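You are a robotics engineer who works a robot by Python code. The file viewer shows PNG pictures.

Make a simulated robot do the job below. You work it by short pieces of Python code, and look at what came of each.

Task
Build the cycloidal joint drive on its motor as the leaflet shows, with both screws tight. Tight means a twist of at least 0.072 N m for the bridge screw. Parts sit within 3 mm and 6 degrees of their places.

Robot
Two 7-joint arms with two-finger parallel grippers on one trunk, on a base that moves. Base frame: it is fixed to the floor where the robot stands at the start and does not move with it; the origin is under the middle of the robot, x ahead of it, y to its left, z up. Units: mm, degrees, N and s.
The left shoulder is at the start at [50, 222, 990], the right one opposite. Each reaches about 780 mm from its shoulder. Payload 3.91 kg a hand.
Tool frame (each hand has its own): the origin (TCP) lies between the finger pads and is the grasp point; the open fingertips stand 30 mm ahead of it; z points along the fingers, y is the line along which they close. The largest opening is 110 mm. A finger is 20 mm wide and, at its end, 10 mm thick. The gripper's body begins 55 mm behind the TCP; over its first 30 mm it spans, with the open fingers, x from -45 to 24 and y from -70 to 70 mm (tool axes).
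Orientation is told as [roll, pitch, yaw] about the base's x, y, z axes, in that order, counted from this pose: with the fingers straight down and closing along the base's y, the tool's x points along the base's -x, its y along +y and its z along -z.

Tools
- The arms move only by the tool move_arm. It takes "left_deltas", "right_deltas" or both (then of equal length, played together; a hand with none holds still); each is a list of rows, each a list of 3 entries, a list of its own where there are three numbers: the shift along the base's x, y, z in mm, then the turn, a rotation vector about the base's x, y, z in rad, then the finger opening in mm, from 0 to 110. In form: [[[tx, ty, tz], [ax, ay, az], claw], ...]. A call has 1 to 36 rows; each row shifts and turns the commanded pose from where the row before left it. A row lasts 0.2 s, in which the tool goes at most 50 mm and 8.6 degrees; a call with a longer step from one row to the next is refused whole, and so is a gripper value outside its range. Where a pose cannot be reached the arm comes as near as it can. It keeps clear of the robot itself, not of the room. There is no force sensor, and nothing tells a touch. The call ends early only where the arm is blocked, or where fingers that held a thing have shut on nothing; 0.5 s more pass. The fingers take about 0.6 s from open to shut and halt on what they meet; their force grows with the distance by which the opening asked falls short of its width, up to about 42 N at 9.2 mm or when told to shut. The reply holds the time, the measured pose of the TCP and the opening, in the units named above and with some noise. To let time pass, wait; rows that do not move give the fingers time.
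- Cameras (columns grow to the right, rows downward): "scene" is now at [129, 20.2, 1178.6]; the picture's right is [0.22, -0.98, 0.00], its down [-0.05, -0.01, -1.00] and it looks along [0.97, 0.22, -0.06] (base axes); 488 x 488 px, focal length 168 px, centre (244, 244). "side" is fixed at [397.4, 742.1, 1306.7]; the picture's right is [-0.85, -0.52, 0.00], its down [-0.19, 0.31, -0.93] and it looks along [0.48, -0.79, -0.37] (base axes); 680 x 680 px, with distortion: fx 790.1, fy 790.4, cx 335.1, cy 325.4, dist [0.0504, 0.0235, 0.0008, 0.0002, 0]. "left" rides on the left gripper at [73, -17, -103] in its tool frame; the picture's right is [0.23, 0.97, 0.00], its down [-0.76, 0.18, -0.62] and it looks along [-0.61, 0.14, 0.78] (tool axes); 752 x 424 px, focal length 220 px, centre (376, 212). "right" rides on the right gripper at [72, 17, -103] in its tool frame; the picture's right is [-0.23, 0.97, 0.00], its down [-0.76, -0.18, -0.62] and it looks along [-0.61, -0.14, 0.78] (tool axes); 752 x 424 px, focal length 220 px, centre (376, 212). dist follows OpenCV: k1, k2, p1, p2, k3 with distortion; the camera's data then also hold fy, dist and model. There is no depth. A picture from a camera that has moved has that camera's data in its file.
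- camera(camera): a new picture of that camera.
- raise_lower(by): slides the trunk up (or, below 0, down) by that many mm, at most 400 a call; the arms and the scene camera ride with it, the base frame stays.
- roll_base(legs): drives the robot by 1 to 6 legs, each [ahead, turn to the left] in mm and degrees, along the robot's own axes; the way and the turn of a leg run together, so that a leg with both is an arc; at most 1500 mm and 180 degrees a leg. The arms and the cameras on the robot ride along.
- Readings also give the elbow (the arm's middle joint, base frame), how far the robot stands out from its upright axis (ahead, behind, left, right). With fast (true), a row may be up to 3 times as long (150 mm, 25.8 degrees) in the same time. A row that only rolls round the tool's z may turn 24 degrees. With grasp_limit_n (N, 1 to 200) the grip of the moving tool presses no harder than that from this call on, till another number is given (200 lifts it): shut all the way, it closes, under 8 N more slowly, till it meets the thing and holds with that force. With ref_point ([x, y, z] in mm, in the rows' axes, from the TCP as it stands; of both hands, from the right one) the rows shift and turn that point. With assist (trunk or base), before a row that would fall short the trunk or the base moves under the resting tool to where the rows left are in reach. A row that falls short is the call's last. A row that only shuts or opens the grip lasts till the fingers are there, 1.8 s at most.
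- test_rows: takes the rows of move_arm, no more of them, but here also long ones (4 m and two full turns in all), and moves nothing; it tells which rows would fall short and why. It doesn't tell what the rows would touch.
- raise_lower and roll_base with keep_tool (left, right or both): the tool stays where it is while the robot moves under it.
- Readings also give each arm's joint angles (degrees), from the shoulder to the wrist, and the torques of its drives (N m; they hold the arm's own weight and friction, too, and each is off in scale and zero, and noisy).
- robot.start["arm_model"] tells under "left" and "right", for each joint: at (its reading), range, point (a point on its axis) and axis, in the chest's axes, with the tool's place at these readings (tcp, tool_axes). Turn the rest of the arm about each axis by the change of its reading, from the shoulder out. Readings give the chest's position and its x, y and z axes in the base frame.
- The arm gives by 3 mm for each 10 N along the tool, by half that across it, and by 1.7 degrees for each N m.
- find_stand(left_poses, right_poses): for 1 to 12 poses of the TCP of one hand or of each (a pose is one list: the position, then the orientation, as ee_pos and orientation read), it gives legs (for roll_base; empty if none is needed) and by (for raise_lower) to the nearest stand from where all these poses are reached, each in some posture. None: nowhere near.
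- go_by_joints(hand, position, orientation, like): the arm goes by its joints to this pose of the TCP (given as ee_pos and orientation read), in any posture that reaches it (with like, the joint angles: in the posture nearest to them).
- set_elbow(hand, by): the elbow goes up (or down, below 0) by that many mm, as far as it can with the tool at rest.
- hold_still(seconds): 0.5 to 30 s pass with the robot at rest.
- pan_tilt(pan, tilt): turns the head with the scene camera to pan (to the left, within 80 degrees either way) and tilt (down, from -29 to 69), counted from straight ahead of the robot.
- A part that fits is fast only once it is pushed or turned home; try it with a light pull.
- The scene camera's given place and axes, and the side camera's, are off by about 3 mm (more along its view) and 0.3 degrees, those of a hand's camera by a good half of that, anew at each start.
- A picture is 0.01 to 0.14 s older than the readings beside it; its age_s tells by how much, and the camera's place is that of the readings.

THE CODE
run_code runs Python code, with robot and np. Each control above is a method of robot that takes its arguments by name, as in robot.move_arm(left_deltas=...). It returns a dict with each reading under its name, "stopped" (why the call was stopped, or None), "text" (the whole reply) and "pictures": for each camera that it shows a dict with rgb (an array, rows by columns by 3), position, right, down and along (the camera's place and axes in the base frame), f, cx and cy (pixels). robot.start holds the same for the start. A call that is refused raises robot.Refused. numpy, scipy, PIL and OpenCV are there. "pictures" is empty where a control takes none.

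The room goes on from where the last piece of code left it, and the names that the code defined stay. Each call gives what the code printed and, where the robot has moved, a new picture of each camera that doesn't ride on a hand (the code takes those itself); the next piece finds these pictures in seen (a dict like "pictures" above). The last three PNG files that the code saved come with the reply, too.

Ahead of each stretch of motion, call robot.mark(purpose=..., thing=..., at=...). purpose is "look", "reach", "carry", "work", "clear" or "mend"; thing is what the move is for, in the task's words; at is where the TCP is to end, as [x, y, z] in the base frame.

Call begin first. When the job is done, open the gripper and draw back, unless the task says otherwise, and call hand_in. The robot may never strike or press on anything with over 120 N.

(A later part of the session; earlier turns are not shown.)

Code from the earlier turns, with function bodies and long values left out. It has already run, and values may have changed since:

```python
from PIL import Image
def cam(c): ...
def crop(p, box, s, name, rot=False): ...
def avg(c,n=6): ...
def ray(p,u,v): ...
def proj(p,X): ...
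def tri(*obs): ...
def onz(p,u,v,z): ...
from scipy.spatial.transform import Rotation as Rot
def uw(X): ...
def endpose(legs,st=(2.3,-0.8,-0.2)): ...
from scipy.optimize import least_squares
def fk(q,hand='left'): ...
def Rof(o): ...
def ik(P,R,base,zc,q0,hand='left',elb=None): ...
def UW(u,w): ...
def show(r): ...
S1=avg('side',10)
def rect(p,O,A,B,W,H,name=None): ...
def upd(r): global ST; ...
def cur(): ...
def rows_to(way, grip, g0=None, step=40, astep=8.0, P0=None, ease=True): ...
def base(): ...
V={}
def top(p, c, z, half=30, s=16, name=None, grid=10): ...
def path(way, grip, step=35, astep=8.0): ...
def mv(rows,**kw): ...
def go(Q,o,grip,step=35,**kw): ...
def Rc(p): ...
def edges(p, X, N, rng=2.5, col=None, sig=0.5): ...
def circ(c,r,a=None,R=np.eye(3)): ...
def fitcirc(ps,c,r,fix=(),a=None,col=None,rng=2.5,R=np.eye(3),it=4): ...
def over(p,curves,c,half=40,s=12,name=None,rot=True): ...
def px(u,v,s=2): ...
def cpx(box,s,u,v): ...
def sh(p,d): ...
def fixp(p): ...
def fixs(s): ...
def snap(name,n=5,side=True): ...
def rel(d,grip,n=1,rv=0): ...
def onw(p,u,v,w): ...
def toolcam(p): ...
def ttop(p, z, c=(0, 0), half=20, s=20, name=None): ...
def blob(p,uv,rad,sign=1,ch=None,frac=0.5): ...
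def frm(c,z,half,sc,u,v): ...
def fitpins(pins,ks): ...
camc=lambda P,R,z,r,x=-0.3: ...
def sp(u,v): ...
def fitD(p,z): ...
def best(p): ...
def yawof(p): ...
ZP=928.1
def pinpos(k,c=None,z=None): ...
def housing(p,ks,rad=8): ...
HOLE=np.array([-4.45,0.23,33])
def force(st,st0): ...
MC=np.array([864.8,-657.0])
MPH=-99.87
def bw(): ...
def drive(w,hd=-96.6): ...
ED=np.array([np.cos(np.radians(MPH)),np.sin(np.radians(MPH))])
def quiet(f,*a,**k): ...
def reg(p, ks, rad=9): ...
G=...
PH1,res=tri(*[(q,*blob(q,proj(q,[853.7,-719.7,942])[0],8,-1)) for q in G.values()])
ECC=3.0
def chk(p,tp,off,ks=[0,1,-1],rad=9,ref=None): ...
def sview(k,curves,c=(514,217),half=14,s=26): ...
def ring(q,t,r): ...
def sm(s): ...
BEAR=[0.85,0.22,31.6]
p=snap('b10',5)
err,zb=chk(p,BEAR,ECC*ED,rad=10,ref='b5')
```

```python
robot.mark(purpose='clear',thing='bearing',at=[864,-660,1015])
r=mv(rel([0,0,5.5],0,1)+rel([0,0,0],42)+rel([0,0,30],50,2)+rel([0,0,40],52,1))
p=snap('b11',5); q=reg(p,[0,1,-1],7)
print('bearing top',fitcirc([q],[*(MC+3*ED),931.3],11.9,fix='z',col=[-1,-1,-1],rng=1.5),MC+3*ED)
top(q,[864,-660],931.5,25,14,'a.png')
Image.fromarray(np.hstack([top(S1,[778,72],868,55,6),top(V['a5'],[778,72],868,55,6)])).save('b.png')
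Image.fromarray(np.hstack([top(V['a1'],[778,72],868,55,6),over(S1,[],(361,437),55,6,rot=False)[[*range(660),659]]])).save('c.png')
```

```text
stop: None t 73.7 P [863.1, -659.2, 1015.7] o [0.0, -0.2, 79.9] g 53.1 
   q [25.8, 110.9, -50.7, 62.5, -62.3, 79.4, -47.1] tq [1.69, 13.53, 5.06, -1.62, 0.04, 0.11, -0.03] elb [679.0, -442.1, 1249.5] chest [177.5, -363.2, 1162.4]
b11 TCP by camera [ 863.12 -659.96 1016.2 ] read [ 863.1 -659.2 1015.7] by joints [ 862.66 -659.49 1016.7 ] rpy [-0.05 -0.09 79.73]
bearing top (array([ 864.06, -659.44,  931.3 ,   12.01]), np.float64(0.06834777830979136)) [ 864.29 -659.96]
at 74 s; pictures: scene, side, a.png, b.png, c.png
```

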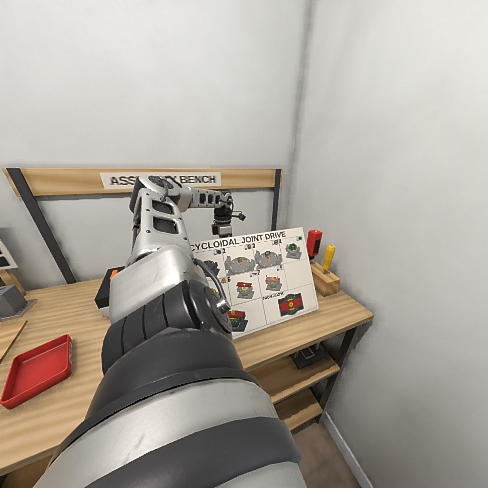

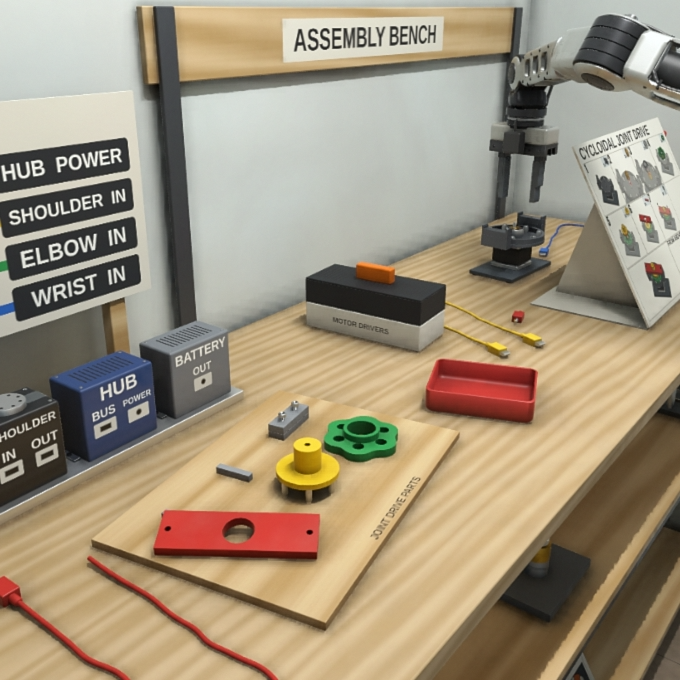

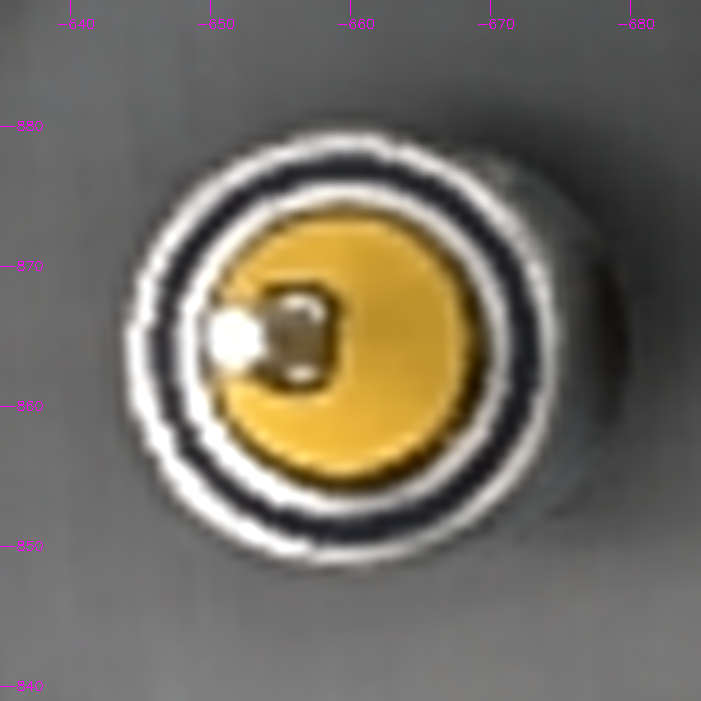

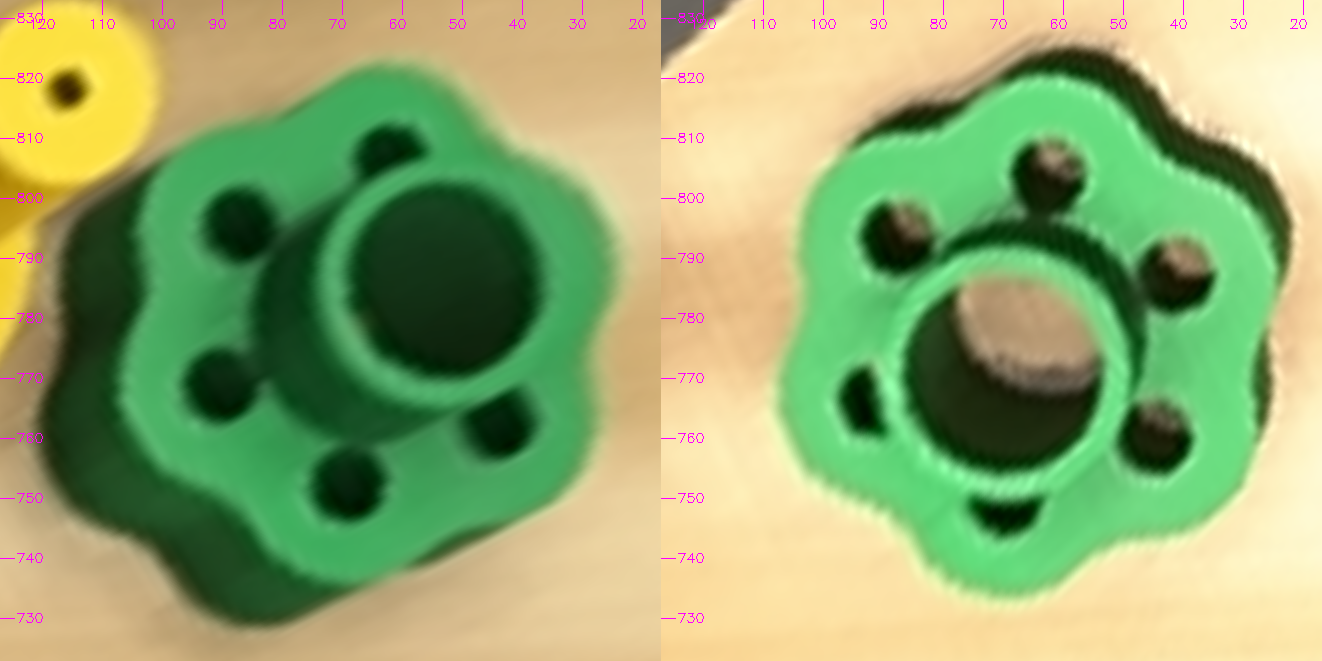

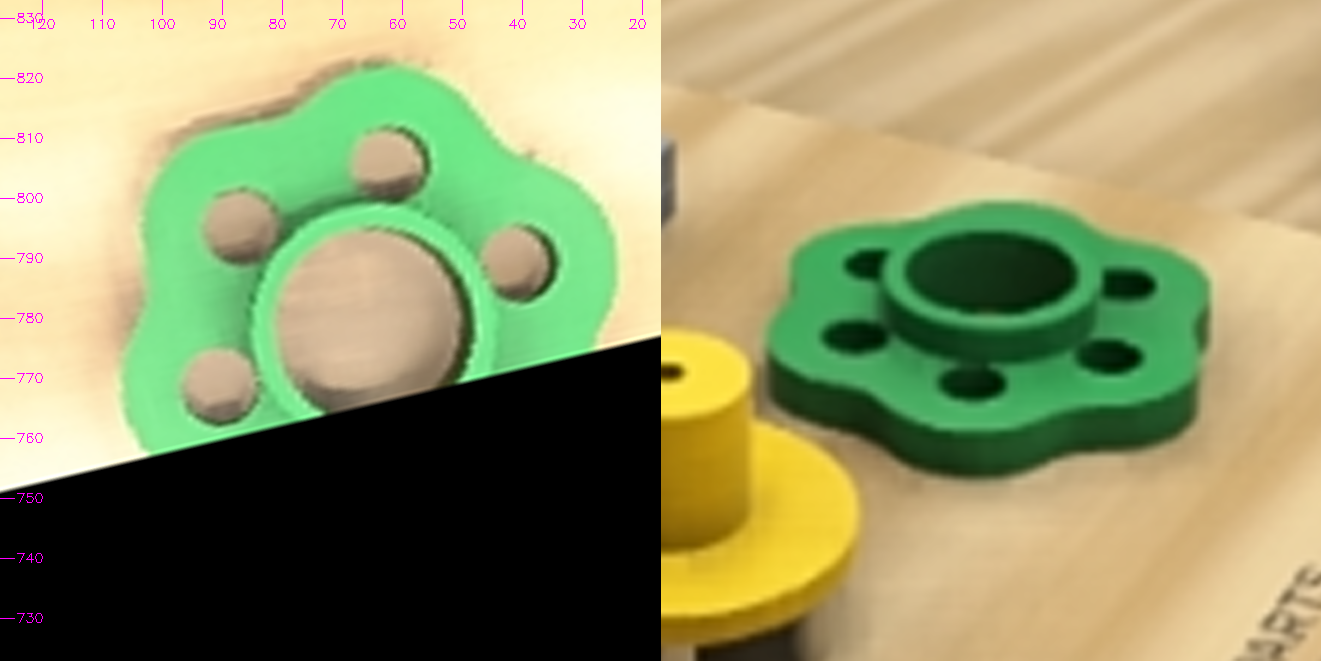

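```python
robot.mark(purpose='reach',thing='cycloidal disc',at=[778.5,65.3,900])
drive(320)
rows=path([([790,58,960],82.8),([778.3,65.3,916],82.8)],52); t=robot.test_rows(left_deltas=rows)['text']; print(t)
if t.startswith('every'):
    r=mv(rows)
    p=snap('d1')
    top(p,[778,65],868.3,55,9,'a.png'); over(p['side'],[],(361,425),60,7,'b.png',rot=False);
```

```text
drive None [254.2, 291.0, -96.3] [219.62 317.91] TCP [939.3, -4.3, 1015.8] [0.0, -0.1, 79.9] g 53.1 elb [753.6, 212.5, 1249.7]
every row is in reach
stop: None t 79.1 P [777.5, 63.4, 914.4] o [-0.1, -0.1, 82.4] g 53.1 
   q [28.5, 127.4, -75.1, 115.2, -69.0, 43.4, -17.2] tq [-0.91, 9.43, 4.6, -0.74, -0.08, 0.08, -0.01] elb [721.6, 259.1, 1310.3] chest [254.0, 289.5, 1161.8]
d1 TCP by camera [775.9   64.09 916.17] read [777.5  63.4 914.4] by joints [777.01  62.88 915.36] rpy [-0.08  0.   82.53]
at 79 s; pictures: scene, side, a.png, b.png
```

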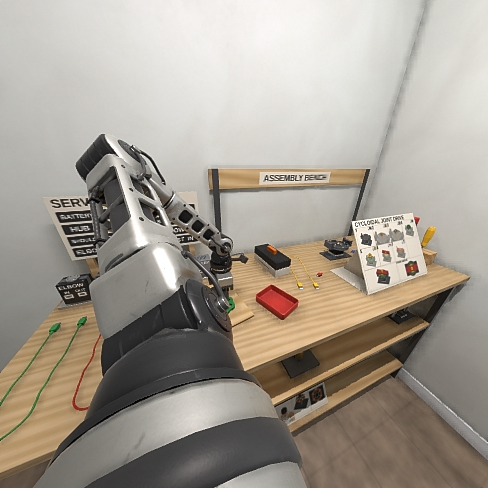

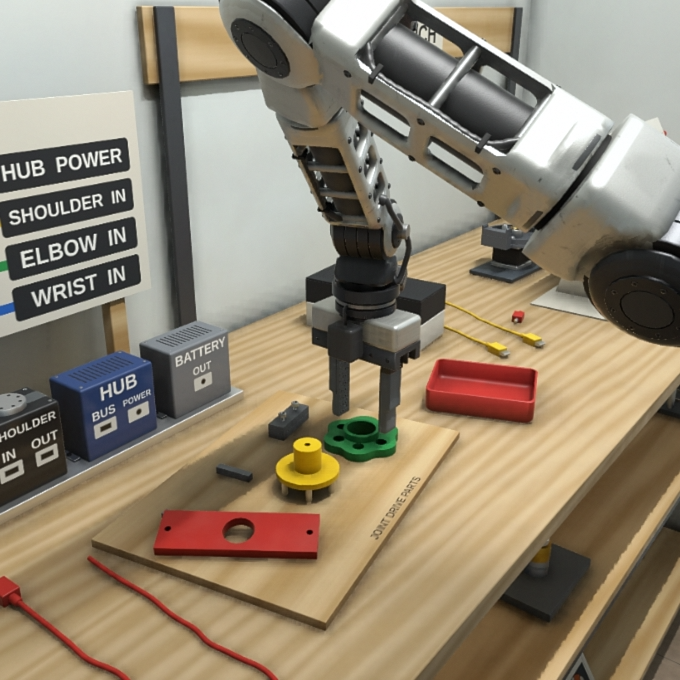

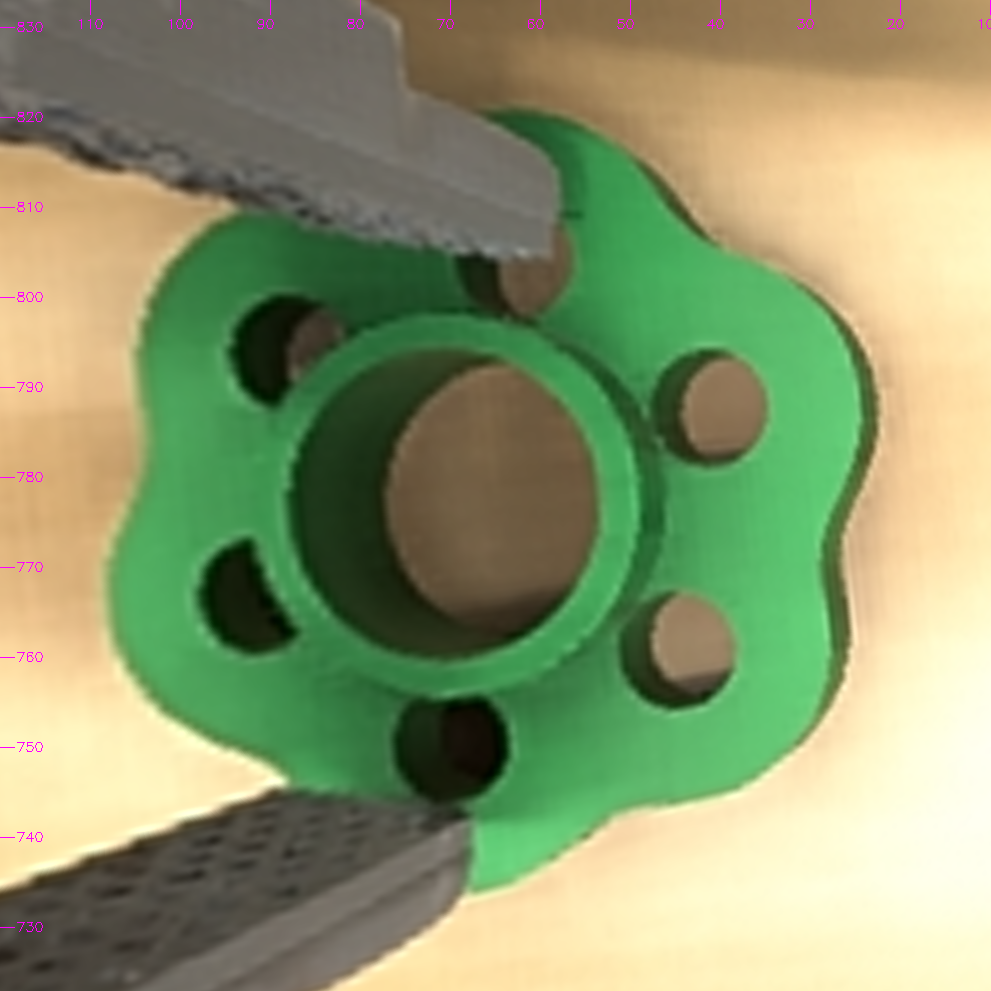

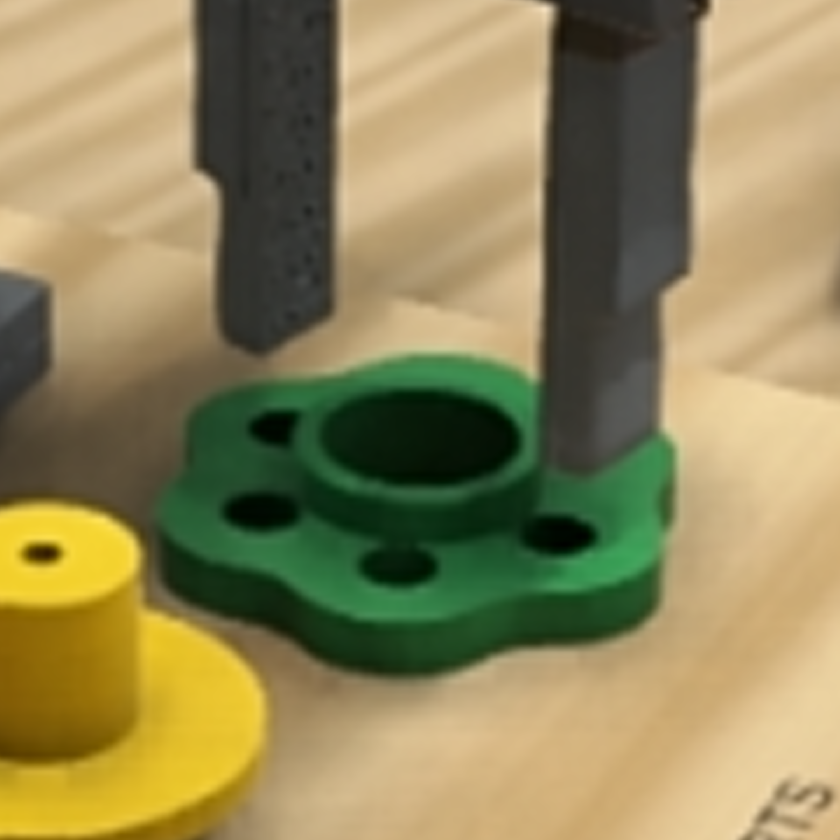

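```python
def holes(p,c,z,ph,ks,Rh=27,rh=6.3,arcs=None,rng=2.0):
    out=[]
    for k in ks:
        a=np.radians(ph+60*k)
        x,e=fitcirc([p],[c[0]+Rh*np.cos(a),c[1]+Rh*np.sin(a),z],rh,fix='z',col=[-0.6,1,-0.1],rng=rng,a=None if arcs is None or k not in arcs else arcs[k]); out.append([*x,e])
    out=np.array(out); ks=np.array(ks)
    f=lambda x:(out[:,:2]-x[:2]-x[2]*np.c_[np.cos(np.radians(x[3]+ks*60)),np.sin(np.radians(x[3]+ks*60))]).ravel()
    o=least_squares(f,[c[0],c[1],Rh,ph]); print('holes',o.x,'res',o.fun,'r',out[:,3],'e',out[:,4]); return o.x
holes(S1,[778.5,65.3],868.3,-7.2,[1,2,3]); holes(V['a1'],[778.8,65.3],868.3,-7.2,[-1,0,1,2])
x=holes(p,[777.2,66],868.3,-7.5,[-1,-2,3,1,2],arcs={1:np.arange(-20,160,8),2:np.arange(40,200,8),3:np.arange(50,300,8)})
print(fitcirc([p],[777.2,66,876.3],16.3,fix='z',col=[-0.6,1,-0.1]),fitcirc([S1],[778.5,65.3,876.3],16.3,fix='z',col=[-0.6,1,-0.1]))
```

```text
holes [778.92  66.11  26.99  -7.4 ] res [ 0.01  0.04  0.02 -0.08 -0.03  0.03] r [6.07 5.93 5.91] e [0.08 0.07 0.08]
holes [778.92  65.37  26.84  -7.44] res [-0.02 -0.05  0.03  0.1  -0.03 -0.09  0.02  0.04] r [6.41 6.54 6.61 6.58] e [0.16 0.2  0.23 0.27]
holes [777.29  66.34  27.2   -7.5 ] res [ 0.01 -0.03  0.   -0.02  0.01  0.1  -0.01  0.04 -0.02 -0.09] r [6.49 6.47 6.39 6.39 6.48] e [0.08 0.1  0.1  0.08 0.09]
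(array([777.3 ,  66.41, 876.3 ,  16.36]), np.float64(0.09633173309856817)) (array([778.93,  66.  , 876.3 ,  15.93]), np.float64(0.08357877264725876))
at 79 s; pictures: none, as the robot has not moved
```

```python
r=mv(rel([1.4,1.7,-7],50,1)+rel([0,0,-8.8],50,2)+rel([0,0,0],50)+rel([0,0,0],0),grasp_limit_n=18)
p=snap('d2',5,False)
robot.mark(purpose='carry',thing='cycloidal disc',at=[864.3,-660,957])
r=mv(rel([0,0,20],0,2))
p2=snap('d3')
def disc_in_hand(p,z0=31):
    t=toolcam(p); col=[-0.6,1,-0.1]
    x=np.array([0,0,z0,0,0,0.]) # centre of the face, rotation vector (deg)
    def curves(x):
        R=Rot.from_rotvec(np.radians(x[3:])).as_matrix(); out=[]
        for a,arc in [(30,np.arange(-150,170,10)),(-30,np.arange(-170,150,10))]:
            out.append(circ(x[:3]+R@[27*np.cos(np.radians(a)),27*np.sin(np.radians(a)),0],6.4,arc,R))
        out.append(circ(x[:3]+R@[0,0,-8],16.24,np.arange(0,360,5),R))
        return out
    for it in range(4):
        obs=[edges(t,X,N,3 if it<2 else 1.3,col) for X,N in curves(x)]
        f=lambda y:np.concatenate([((proj(t,X)-e)*n).sum(1)*(w>3) for (X,N),(e,n,w) in zip(curves(y),obs)])
        o=least_squares(f,x,loss='soft_l1',f_scale=0.2); x=o.x
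    o2=least_squares(lambda y:f(np.r_[y[:3],0,0,y[3]]),np.r_[x[:3],x[5]],loss='soft_l1',f_scale=0.2)
    print('disc in hand',x,np.sqrt(np.mean(o.fun**2)),'level:',o2.x,np.sqrt(np.mean(o2.fun**2))); return x,o2.x
disc_in_hand(p);disc_in_hand(p2)
Image.fromarray(np.hstack([ttop(p,31,half=50,s=7),ttop(p2,31,half=50,s=7)])).save('a.png'); over(p2['side'],[],(361,415),60,7,'b.png',rot=False);
```

```text
stop: None t 80.8 P [779.4, 65.3, 899.6] o [0.0, -0.1, 82.8] g 39.5 
   q [27.6, 125.3, -76.8, 114.2, -70.2, 41.0, -16.5] tq [0.14, 9.38, 4.32, -0.97, 0.08, 0.2, -0.08] elb [727.8, 254.5, 1303.7] chest [254.0, 289.4, 1161.8]
d2 TCP by camera [779.39  65.22 900.79] read [779.4  65.3 899.6] by joints [778.86  65.02 899.09] rpy [-0.02 -0.08 82.78]
stop: None t 81.7 P [778.8, 66.0, 919.8] o [0.0, -0.1, 82.8] g 39.5 
   q [28.7, 128.2, -75.2, 115.1, -68.0, 43.9, -18.1] tq [-0.23, 9.23, 4.43, -1.18, 0.03, 0.15, -0.04] elb [723.1, 262.0, 1312.5] chest [254.0, 289.4, 1161.8]
d3 TCP by camera [779.38  65.   920.5 ] read [778.8  66.  919.8] by joints [779.12  65.44 919.54] rpy [-0.11 -0.02 82.68]
disc in hand [-0.12  0.22 30.64 -0.41  0.02  0.05] 0.1557889447367988 level: [-0.1   0.17 30.59  0.2 ] 0.15959459924043698
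disc in hand [-0.08  0.19 30.51 -0.35  0.13  0.11] 0.21510560846155294 level: [-0.09  0.14 30.48  0.26] 0.21571923383445082
at 82 s; pictures: scene, side, a.png, b.png
```

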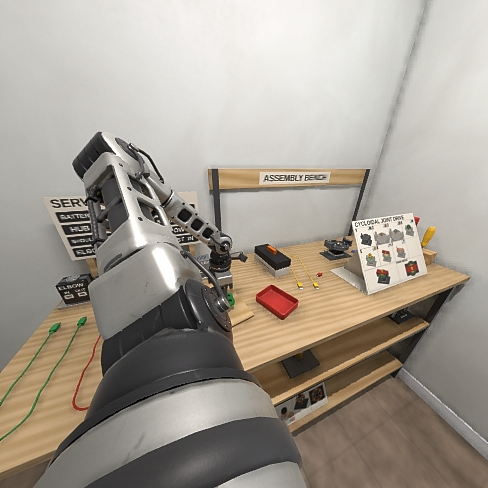

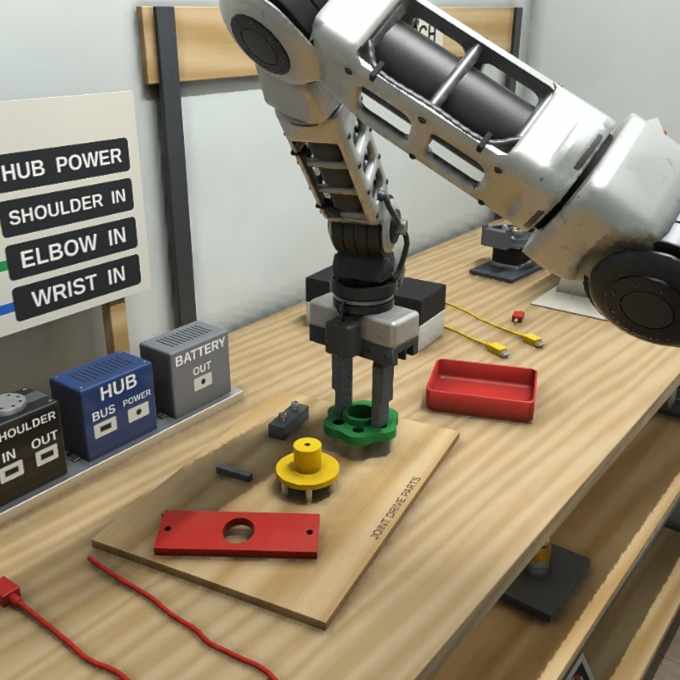

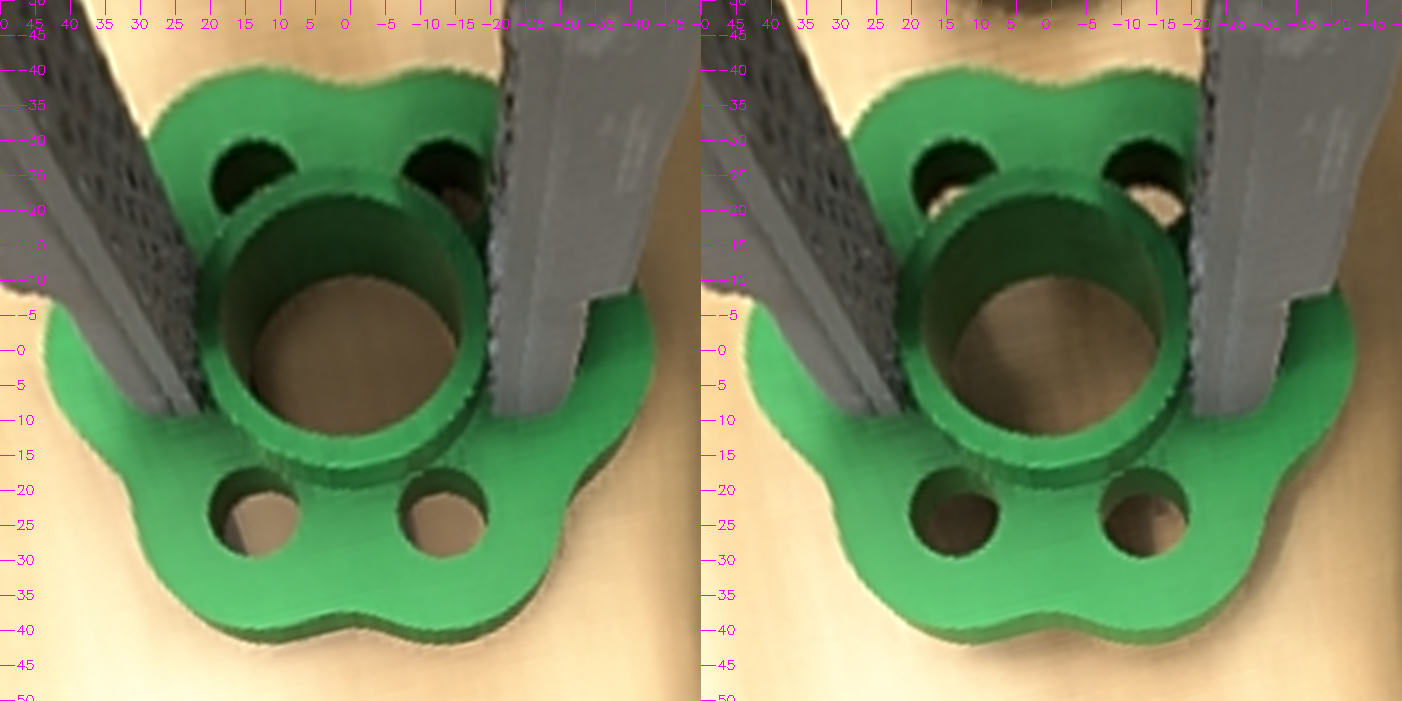

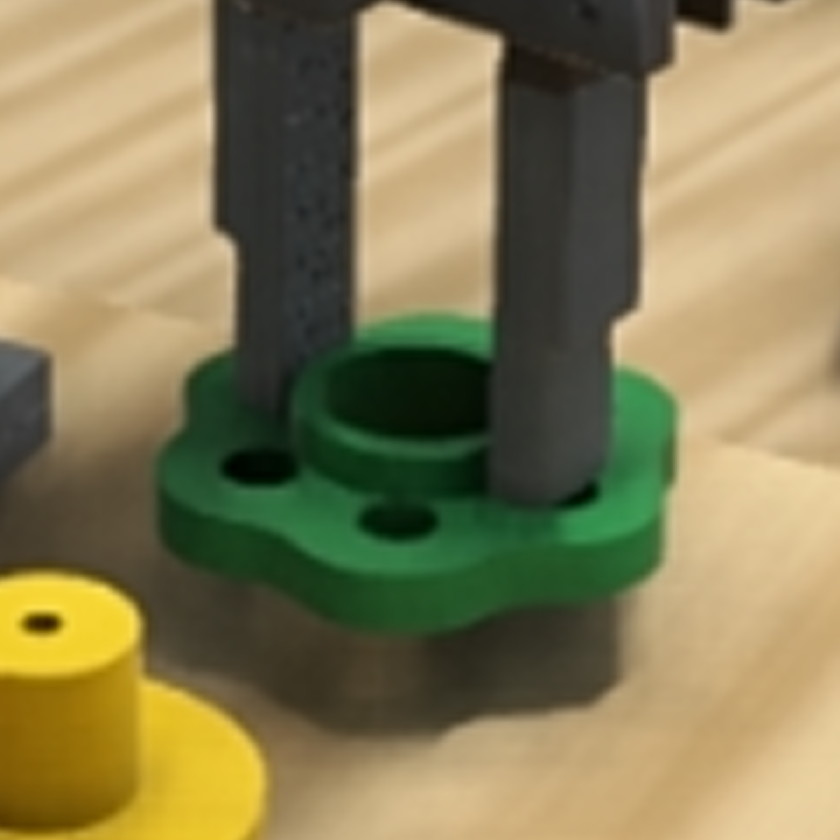

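```python
r=go([*UW(936,bw()[1]-216),1024],80.2,0,step=25)
drive(-344)
r=go([864.3,-660,992],80.2,0,step=12)
p=snap('d4',6)
x,xl=disc_in_hand(p)
DISC=[xl[0],xl[1],xl[2]+10]
top(p,[864,-662],ZP,75,7,'b.png'); over(p['side'],[],(514,220),35,14,'c.png',rot=False);
err,zb=chk(p,DISC,ECC*ED,rad=8)
```

```text
stop: None t 84.0 P [940.7, -2.0, 1024.7] o [0.2, 0.1, 80.0] g 39.5 
   q [26.1, 111.6, -50.6, 61.6, -61.6, 80.5, -47.9] tq [1.83, 13.82, 5.02, -1.47, -0.06, 0.06, -0.01] elb [754.3, 212.0, 1250.0] chest [254.0, 289.4, 1161.3]
drive None [180.2, -368.8, -96.4] [ 220.79 -346.03] TCP [866.1, -662.0, 1024.4] [0.1, -0.1, 80.2] g 39.5 elb [678.4, -444.0, 1252.2]
stop: None t 88.7 P [863.7, -659.1, 991.0] o [0.1, 0.1, 80.2] g 39.5 
   q [27.4, 110.4, -56.1, 63.7, -60.7, 75.3, -47.5] tq [0.8, 13.4, 5.43, -2.24, -0.07, 0.23, -0.03] elb [678.8, -449.1, 1242.9] chest [177.2, -369.6, 1161.4]
d4 TCP by camera [ 865.24 -658.17  991.43] read [ 863.7 -659.1  991. ] by joints [ 863.95 -658.77  991.68] rpy [ 0.1   0.15 80.15]
disc in hand [-0.18  0.15 30.65  0.07  0.19  0.25] 0.2848681100350816 level: [-0.23  0.17 30.7   0.24] 0.2854100620388984
   err [-0.62 -1.9 ] z 948.69 yaw 79.82 hole res [-0.23  0.77] F None
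at 89 s; pictures: scene, side, b.png, c.png
```

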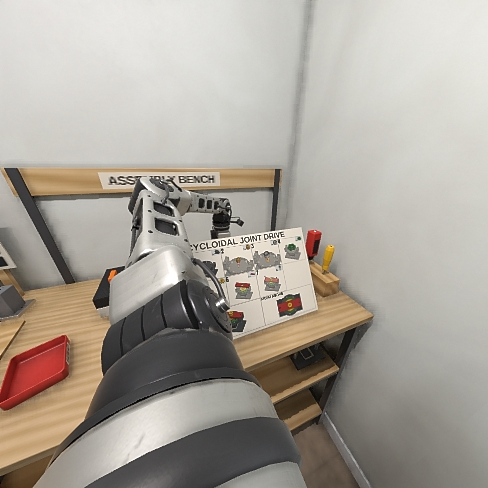

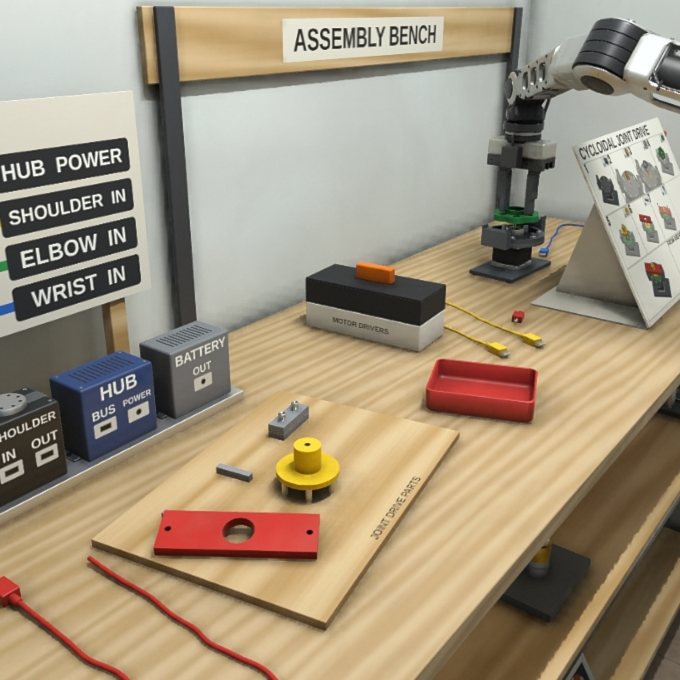

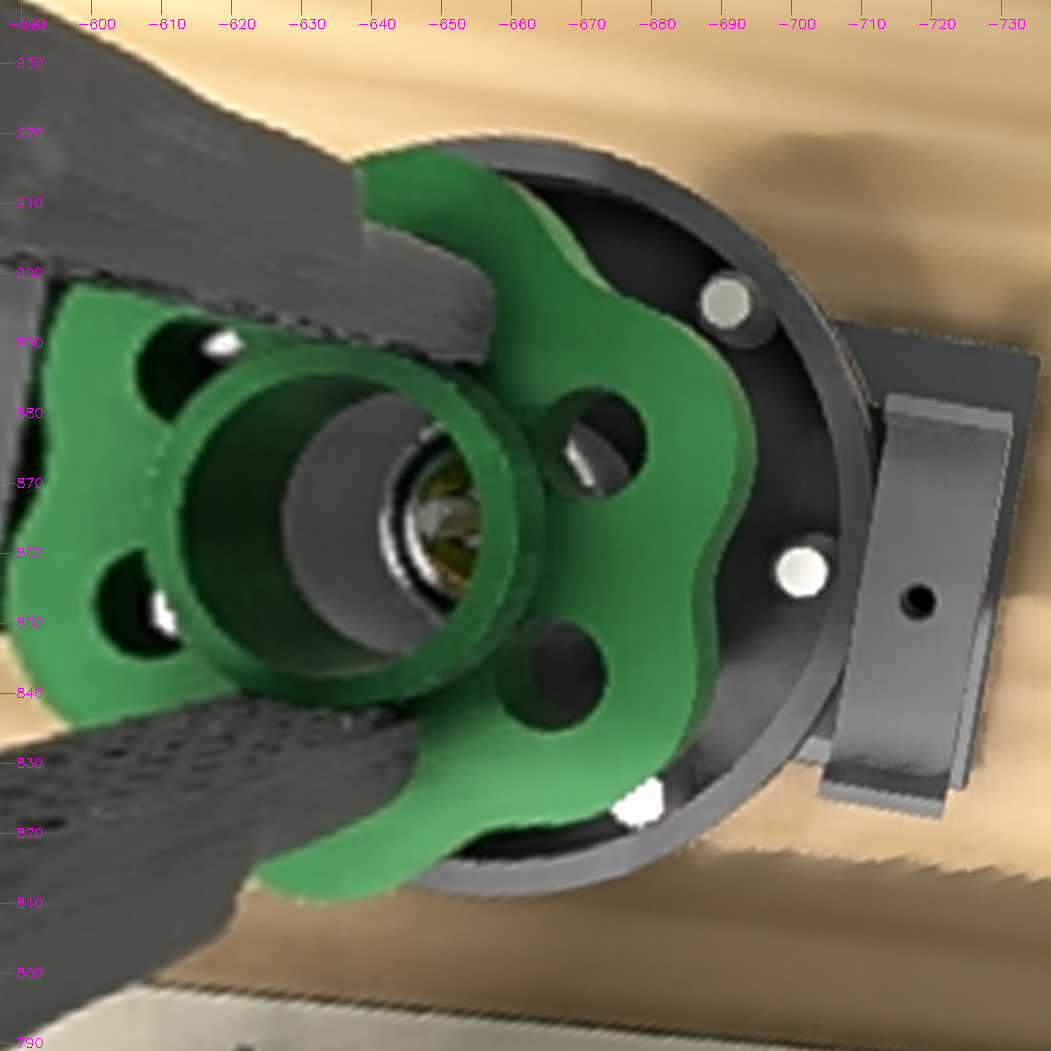

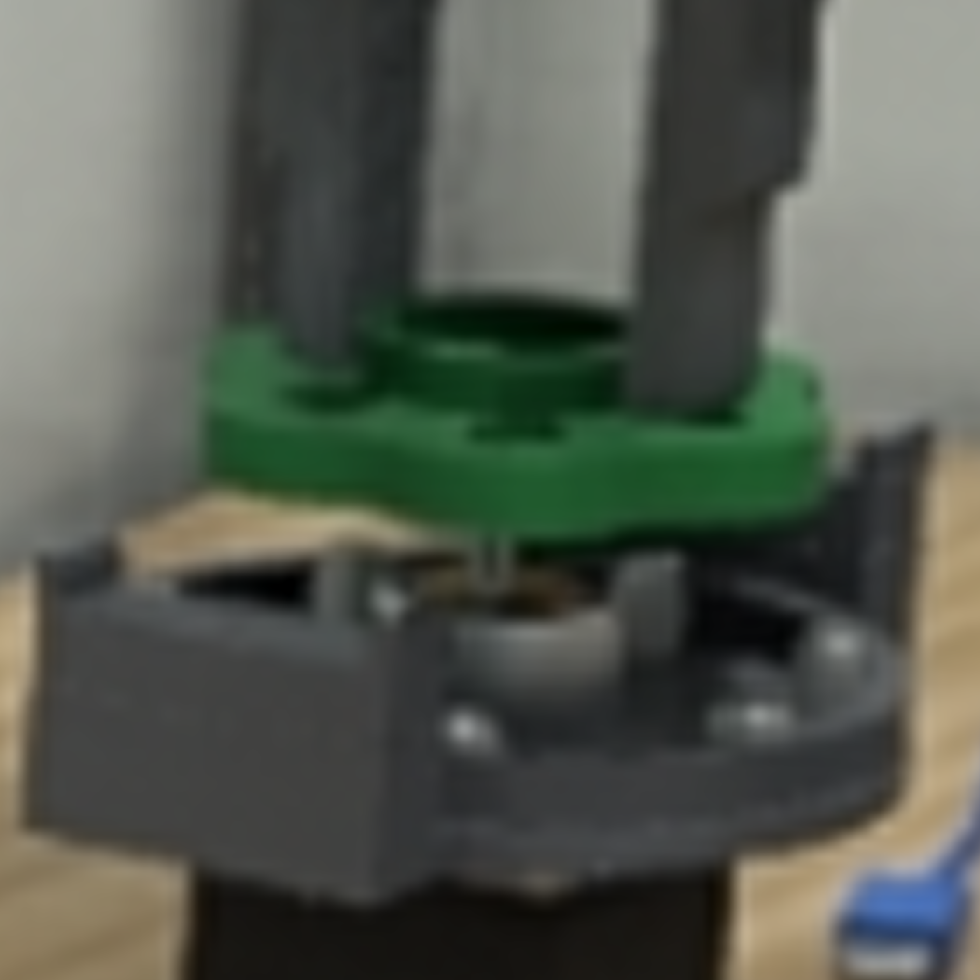

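```python
RIM,e=fitcirc([G[k] for k in ['m1','m2','m3','m4','m5','m6','b4']],[*MC,924],55.4,a=np.r_[-58:-8:2.5,182:226:2.5],col=[1,0.7,0]); print(RIM,e)
def moved(p,x):
    R=Rot.from_euler('z',x[3],degrees=True).as_matrix(); O=np.array([*MC,ZP]); q=dict(p)
    q['position']=R@(p['position']-O)+O+x[:3]; q['Pc']=R@(p['Pc']-O)+O+x[:3]; q['Rt']=R@p['Rt']
    for k in ['right','down','along']: q[k]=R@p[k]
    return q
def reg2(p,ks=[0,1],rad=9,hole=True,arcs=[(-58,-12),(186,226)],extra=[]):
    x=np.r_[best(p)-p['Pc'],0]
    for it in range(3):
        q=moved(p,x)
        X=list(pinpos(np.array(ks))) if ks else []; uv=[blob(q,u,rad,ch=[.5,0,.5]) for u in proj(q,X)] if ks else []
        if hole: X.append(PH1); uv.append(blob(q,proj(q,PH1)[0],rad-1,-1))
        for Y,sg,rd in extra: X.append(Y); uv.append(blob(q,proj(q,Y)[0],rd,sg))
        cs=[circ(RIM[:3],RIM[3],np.arange(a,b,2.5)) for a,b in arcs]; ob=[edges(q,*c,3 if it==0 else 1.5,[1,.7,0]) for c in cs]
        def f(y):
            m=moved(p,y); return np.r_[(proj(m,X)-uv).ravel(),*[0.35*((proj(m,c[0])-e)*n).sum(1)*(w>5) for c,(e,n,w) in zip(cs,ob)],0.3*y[3]]
        o=least_squares(f,x,loss='soft_l1',f_scale=0.2); x=o.x
    q=moved(p,x); q['res']=o.fun[:2*len(X)]; q['x']=x; return q
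def chk(p,tp,off,ref=None,**kw):
    q=reg2(p,**kw); h=q['Pc']+q['Rt']@np.array(tp); err=MC+off-h[:2]
    print('   err',err,'z %.2f'%h[2],'yaw %.2f'%yawof(q)[2],'res',q['res'],'x',q['x'],'F',None if ref is None else force(p['st'],V[ref]['st'])); return err,h[2]
chk(V['m4'],HOLE,0*ED)
DISC=[-0.15,0.17,40.6]
err,zb=chk(p,DISC,ECC*ED,rad=8)
r=mv(rel([err[0],err[1],-5],0,1)+rel([0,0,935-zb+5],0,3))
p=snap('d5',5,False); err,zb=chk(p,DISC,ECC*ED)
top(p,[864,-662],ZP,75,7,'b.png');
```

```text
[ 864.64 -656.42  924.28   55.58] 0.2297721445237655
   err [-0.05 -0.23] z 924.31 yaw 80.15 res [ 0.08 -0.07 -0.09  0.17  0.08 -0.09] x [-0.13  0.22 -0.56 -0.11] F None
   err [-0.31 -1.42] z 949.88 yaw 80.11 res [ 0.03  0.05  0.04  0.16  0.01 -0.01] x [-0.41 -0.44 -0.95 -0.04] F None
stop: None t 90.0 P [863.7, -660.9, 976.8] o [0.1, 0.0, 80.2] g 39.5 
   q [27.2, 109.2, -57.4, 63.7, -60.7, 73.5, -47.4] tq [1.2, 13.0, 5.2, -1.81, -0.02, 0.08, 0.01] elb [682.8, -448.5, 1239.8] chest [177.2, -369.6, 1161.4]
d5 TCP by camera [ 863.87 -659.27  977.43] read [ 863.7 -660.9  976.8] by joints [ 863.6  -659.99  976.79] rpy [ 0.02  0.14 80.23]
   err [-0.05 -0.05] z 935.39 yaw 80.08 res [ 0.01  0.11  0.1   0.29  0.05 -0.13] x [ 0.65 -0.72 -1.43 -0.16] F None
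at 90 s; pictures: scene, side, b.png
```

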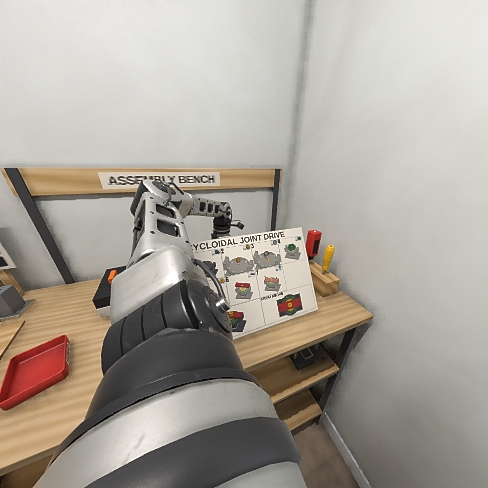

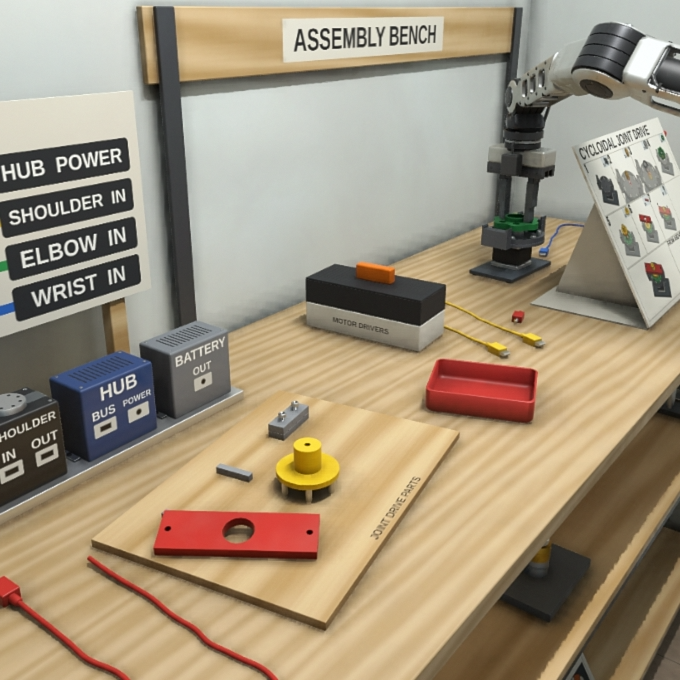

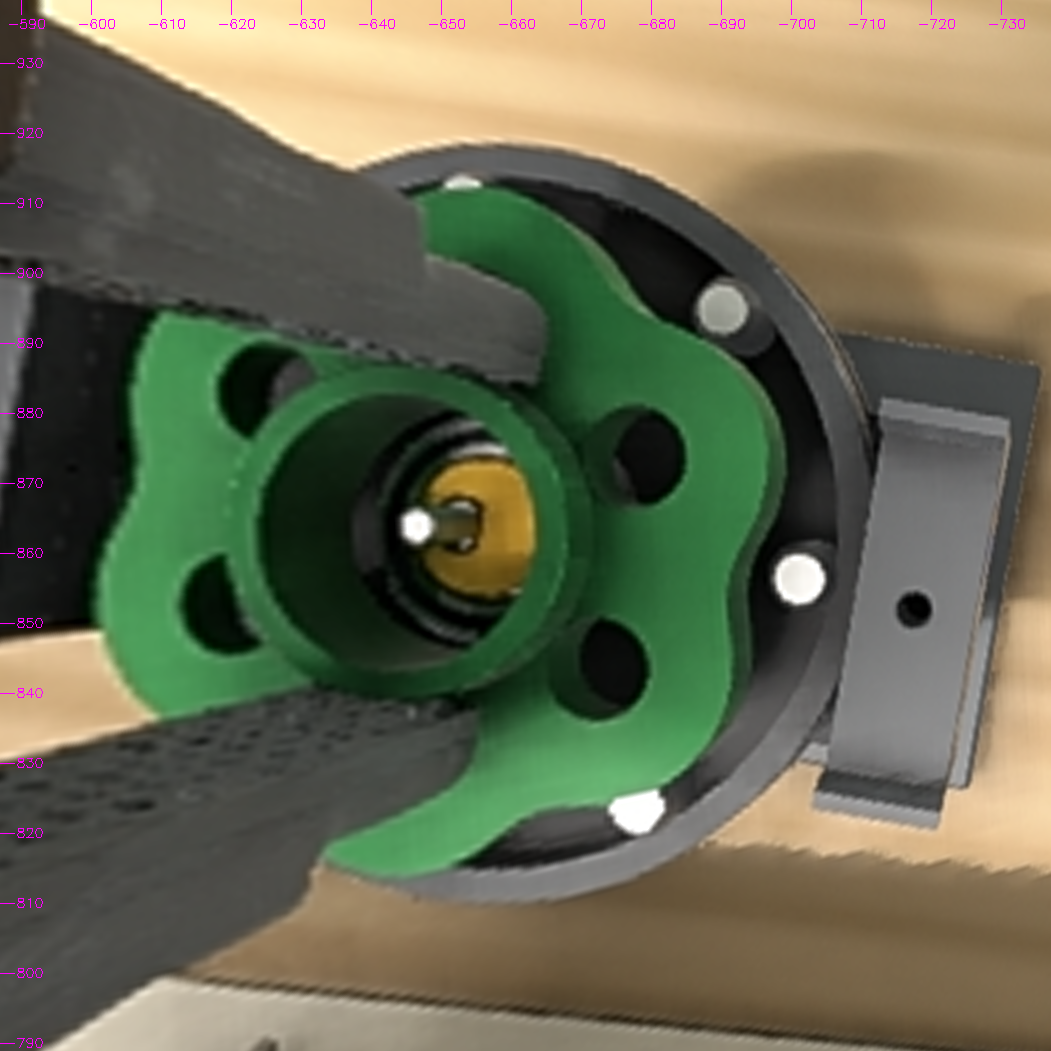

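```python
PIL=[([*MC,944.1],1,7)]
err,zb=chk(p,DISC,ECC*ED,extra=PIL)
robot.mark(purpose='work',thing='cycloidal disc',at=[864.3,-660,957])
r=mv(rel([0,0.15,-2],0,1)+rel([0,0,-9.5],0,5)); print('cmd',zb-11.5)
p=snap('d6',5,False); err,zb=chk(p,DISC,ECC*ED,ref='d5',extra=PIL); disc_in_hand(p)
top(p,[864,-662],ZP,75,7,'b.png');
```

```text
err [ 0.   -0.02] z 935.70 yaw 80.14 res [-0.01  0.06  0.16  0.15  0.02 -0.13  0.03  0.1 ] x [ 0.59 -0.75 -1.13 -0.09] F None
stop: None t 91.7 P [865.1, -661.6, 964.2] o [0.2, 0.0, 80.2] g 39.5 
   q [27.2, 108.3, -58.7, 63.5, -60.5, 72.0, -47.5] tq [1.71, 13.08, 4.92, -1.86, 0.08, -0.03, -0.09] elb [683.0, -452.7, 1232.8] chest [177.2, -369.6, 1161.4]
cmd 924.1950467979354
d6 TCP by camera [ 864.74 -660.6   965.53] read [ 865.1 -661.6  964.2] by joints [ 864.26 -659.88  965.3 ] rpy [ 0.13  0.17 80.24]
   err [-0.37 -0.02] z 924.64 yaw 80.26 res [-0.07 -0.13  0.46 -0.05 -0.02 -0.07 -0.77  0.95] x [ 0.16  0.59 -0.29  0.02] F [-0.09  0.54  0.28]
disc in hand [-0.3   0.21 30.85 -0.13  0.66  0.22] 0.3030877310631583 level: [-0.44  0.21 30.99  0.32] 0.31714659786698146
at 92 s; pictures: scene, side, b.png
```

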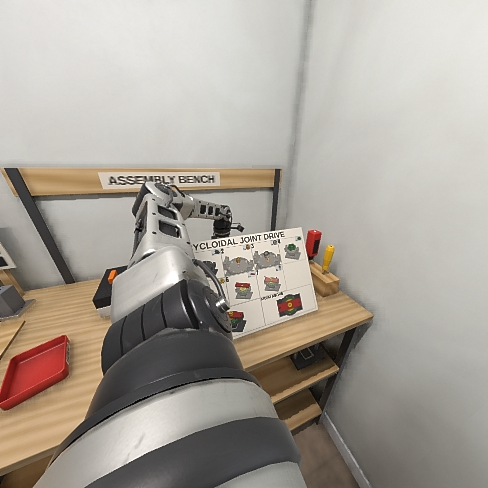

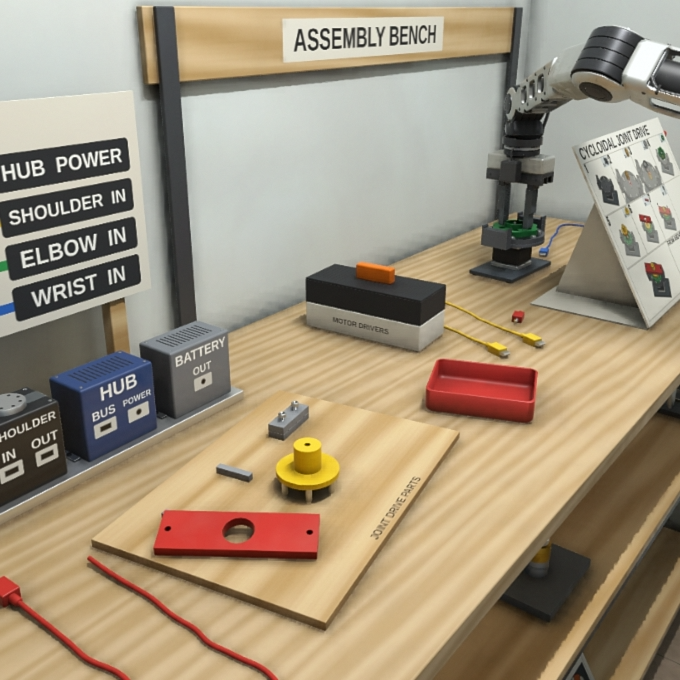

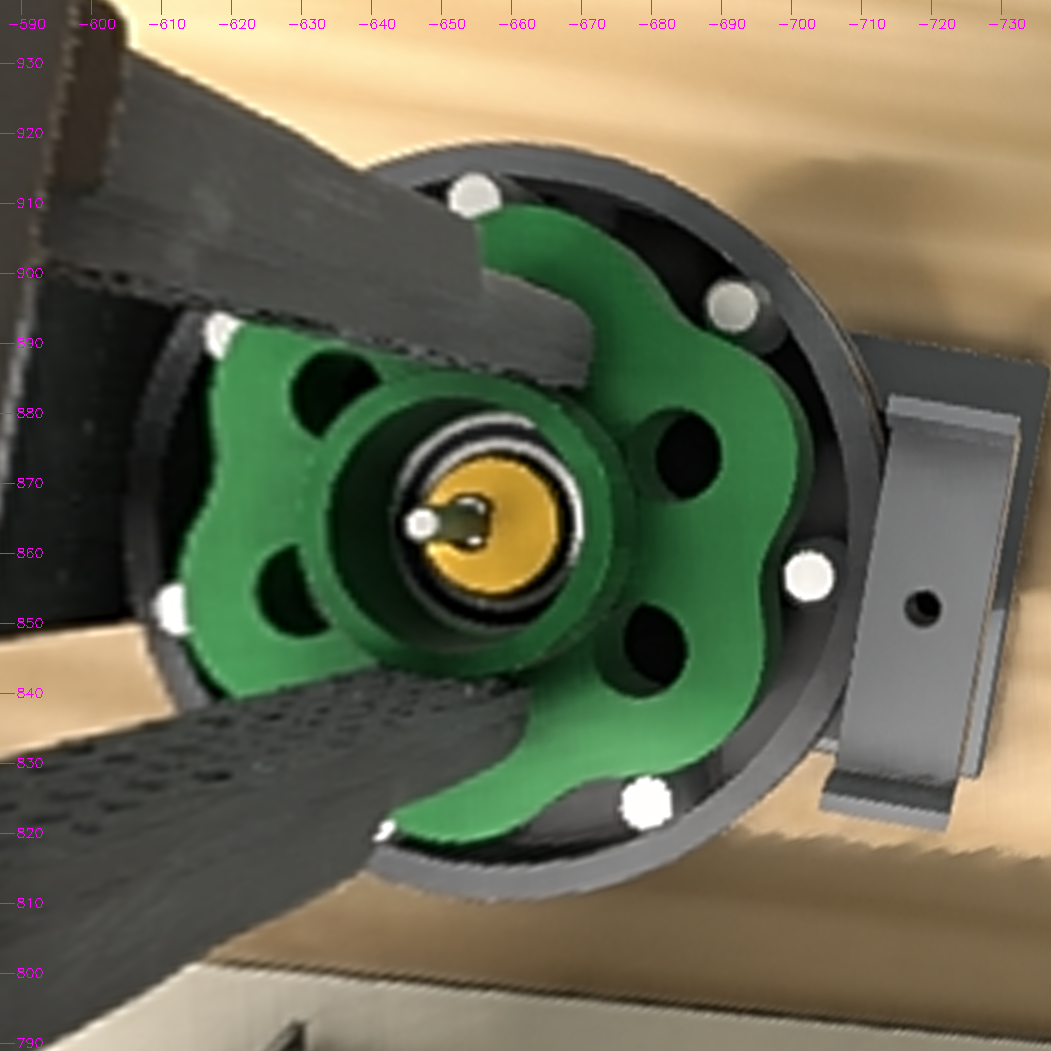

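```python
r=mv(rel([-0.2,0,-8],0,3)+rel([0,0,-7],0,3))
p=snap('d7',5,False); err,zb=chk(p,DISC,ECC*ED,ref='d5',ks=[0,1,-1])
if zb<917.5:
    robot.mark(purpose='clear',thing='cycloidal disc',at=[864,-660,1015])
    r=mv(rel([0,0,5],0,1)+rel([0,0,0],50)+rel([0,0,26],50,2)+rel([0,0,35],44,1))
    p=snap('d8',6); q=reg2(p,ks=[0,1,-1],rad=7)
    holes(q,MC+3*ED,926.2,MPH+30,[0,-1])
    print(fitcirc([q],[*(MC+3*ED),934.2],16.3,fix='z',col=[-0.6,1,-0.1]))
top(p,[864,-662],ZP,75,7,'a.png')
Image.fromarray(np.hstack([top(S1,[781,170],858,45,7),top(V['a1'],[781,170],880,45,7)])).save('b.png')
over(S1,[],(307,470),45,10,'c.png',rot=False);
```

```text
stop: None t 93.0 P [864.0, -661.0, 955.7] o [0.0, 0.2, 80.3] g 39.5 
   q [27.1, 107.5, -59.8, 63.4, -60.3, 70.6, -47.6] tq [-0.49, 8.6, 2.35, -0.7, 0.05, -0.09, -0.03] elb [682.1, -452.3, 1227.6] chest [175.2, -370.4, 1161.4]
d7 TCP by camera [ 864.04 -660.19  956.93] read [ 864.  -661.   955.7] by joints [ 862.62 -660.93  955.96] rpy [-0.02  0.36 80.34]
   err [-0.09  0.12] z 915.66 yaw 80.22 res [-0.09  0.07  0.06  0.04  0.03  0.04  0.03 -0.06] x [ 0.52  0.19 -0.66 -0.12] F [-0.62  0.49 11.16]
stop: None t 94.9 P [865.5, -658.6, 1015.5] o [-0.1, 0.3, 80.3] g 43.3 
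   q [26.2, 112.0, -52.5, 63.2, -60.8, 78.4, -47.5] tq [1.74, 13.63, 5.15, -1.58, 0.1, 0.05, 0.03] elb [674.2, -445.7, 1251.9] chest [177.7, -368.5, 1161.6]
d8 TCP by camera [ 864.5  -659.77 1017.2 ] read [ 865.5 -658.6 1015.5] by joints [ 864.15 -658.67 1016.44] rpy [-0.18  0.27 80.3 ]
holes [ 864.49 -660.4    26.8   -70.37] res [-0.  0. -0.  0.] r [6.22 6.34] e [0.16 0.09]
(array([ 864.39, -659.22,  934.2 ,   15.33]), np.float64(0.4327703403683826))
at 95 s; pictures: scene, side, a.png, b.png, c.png
```

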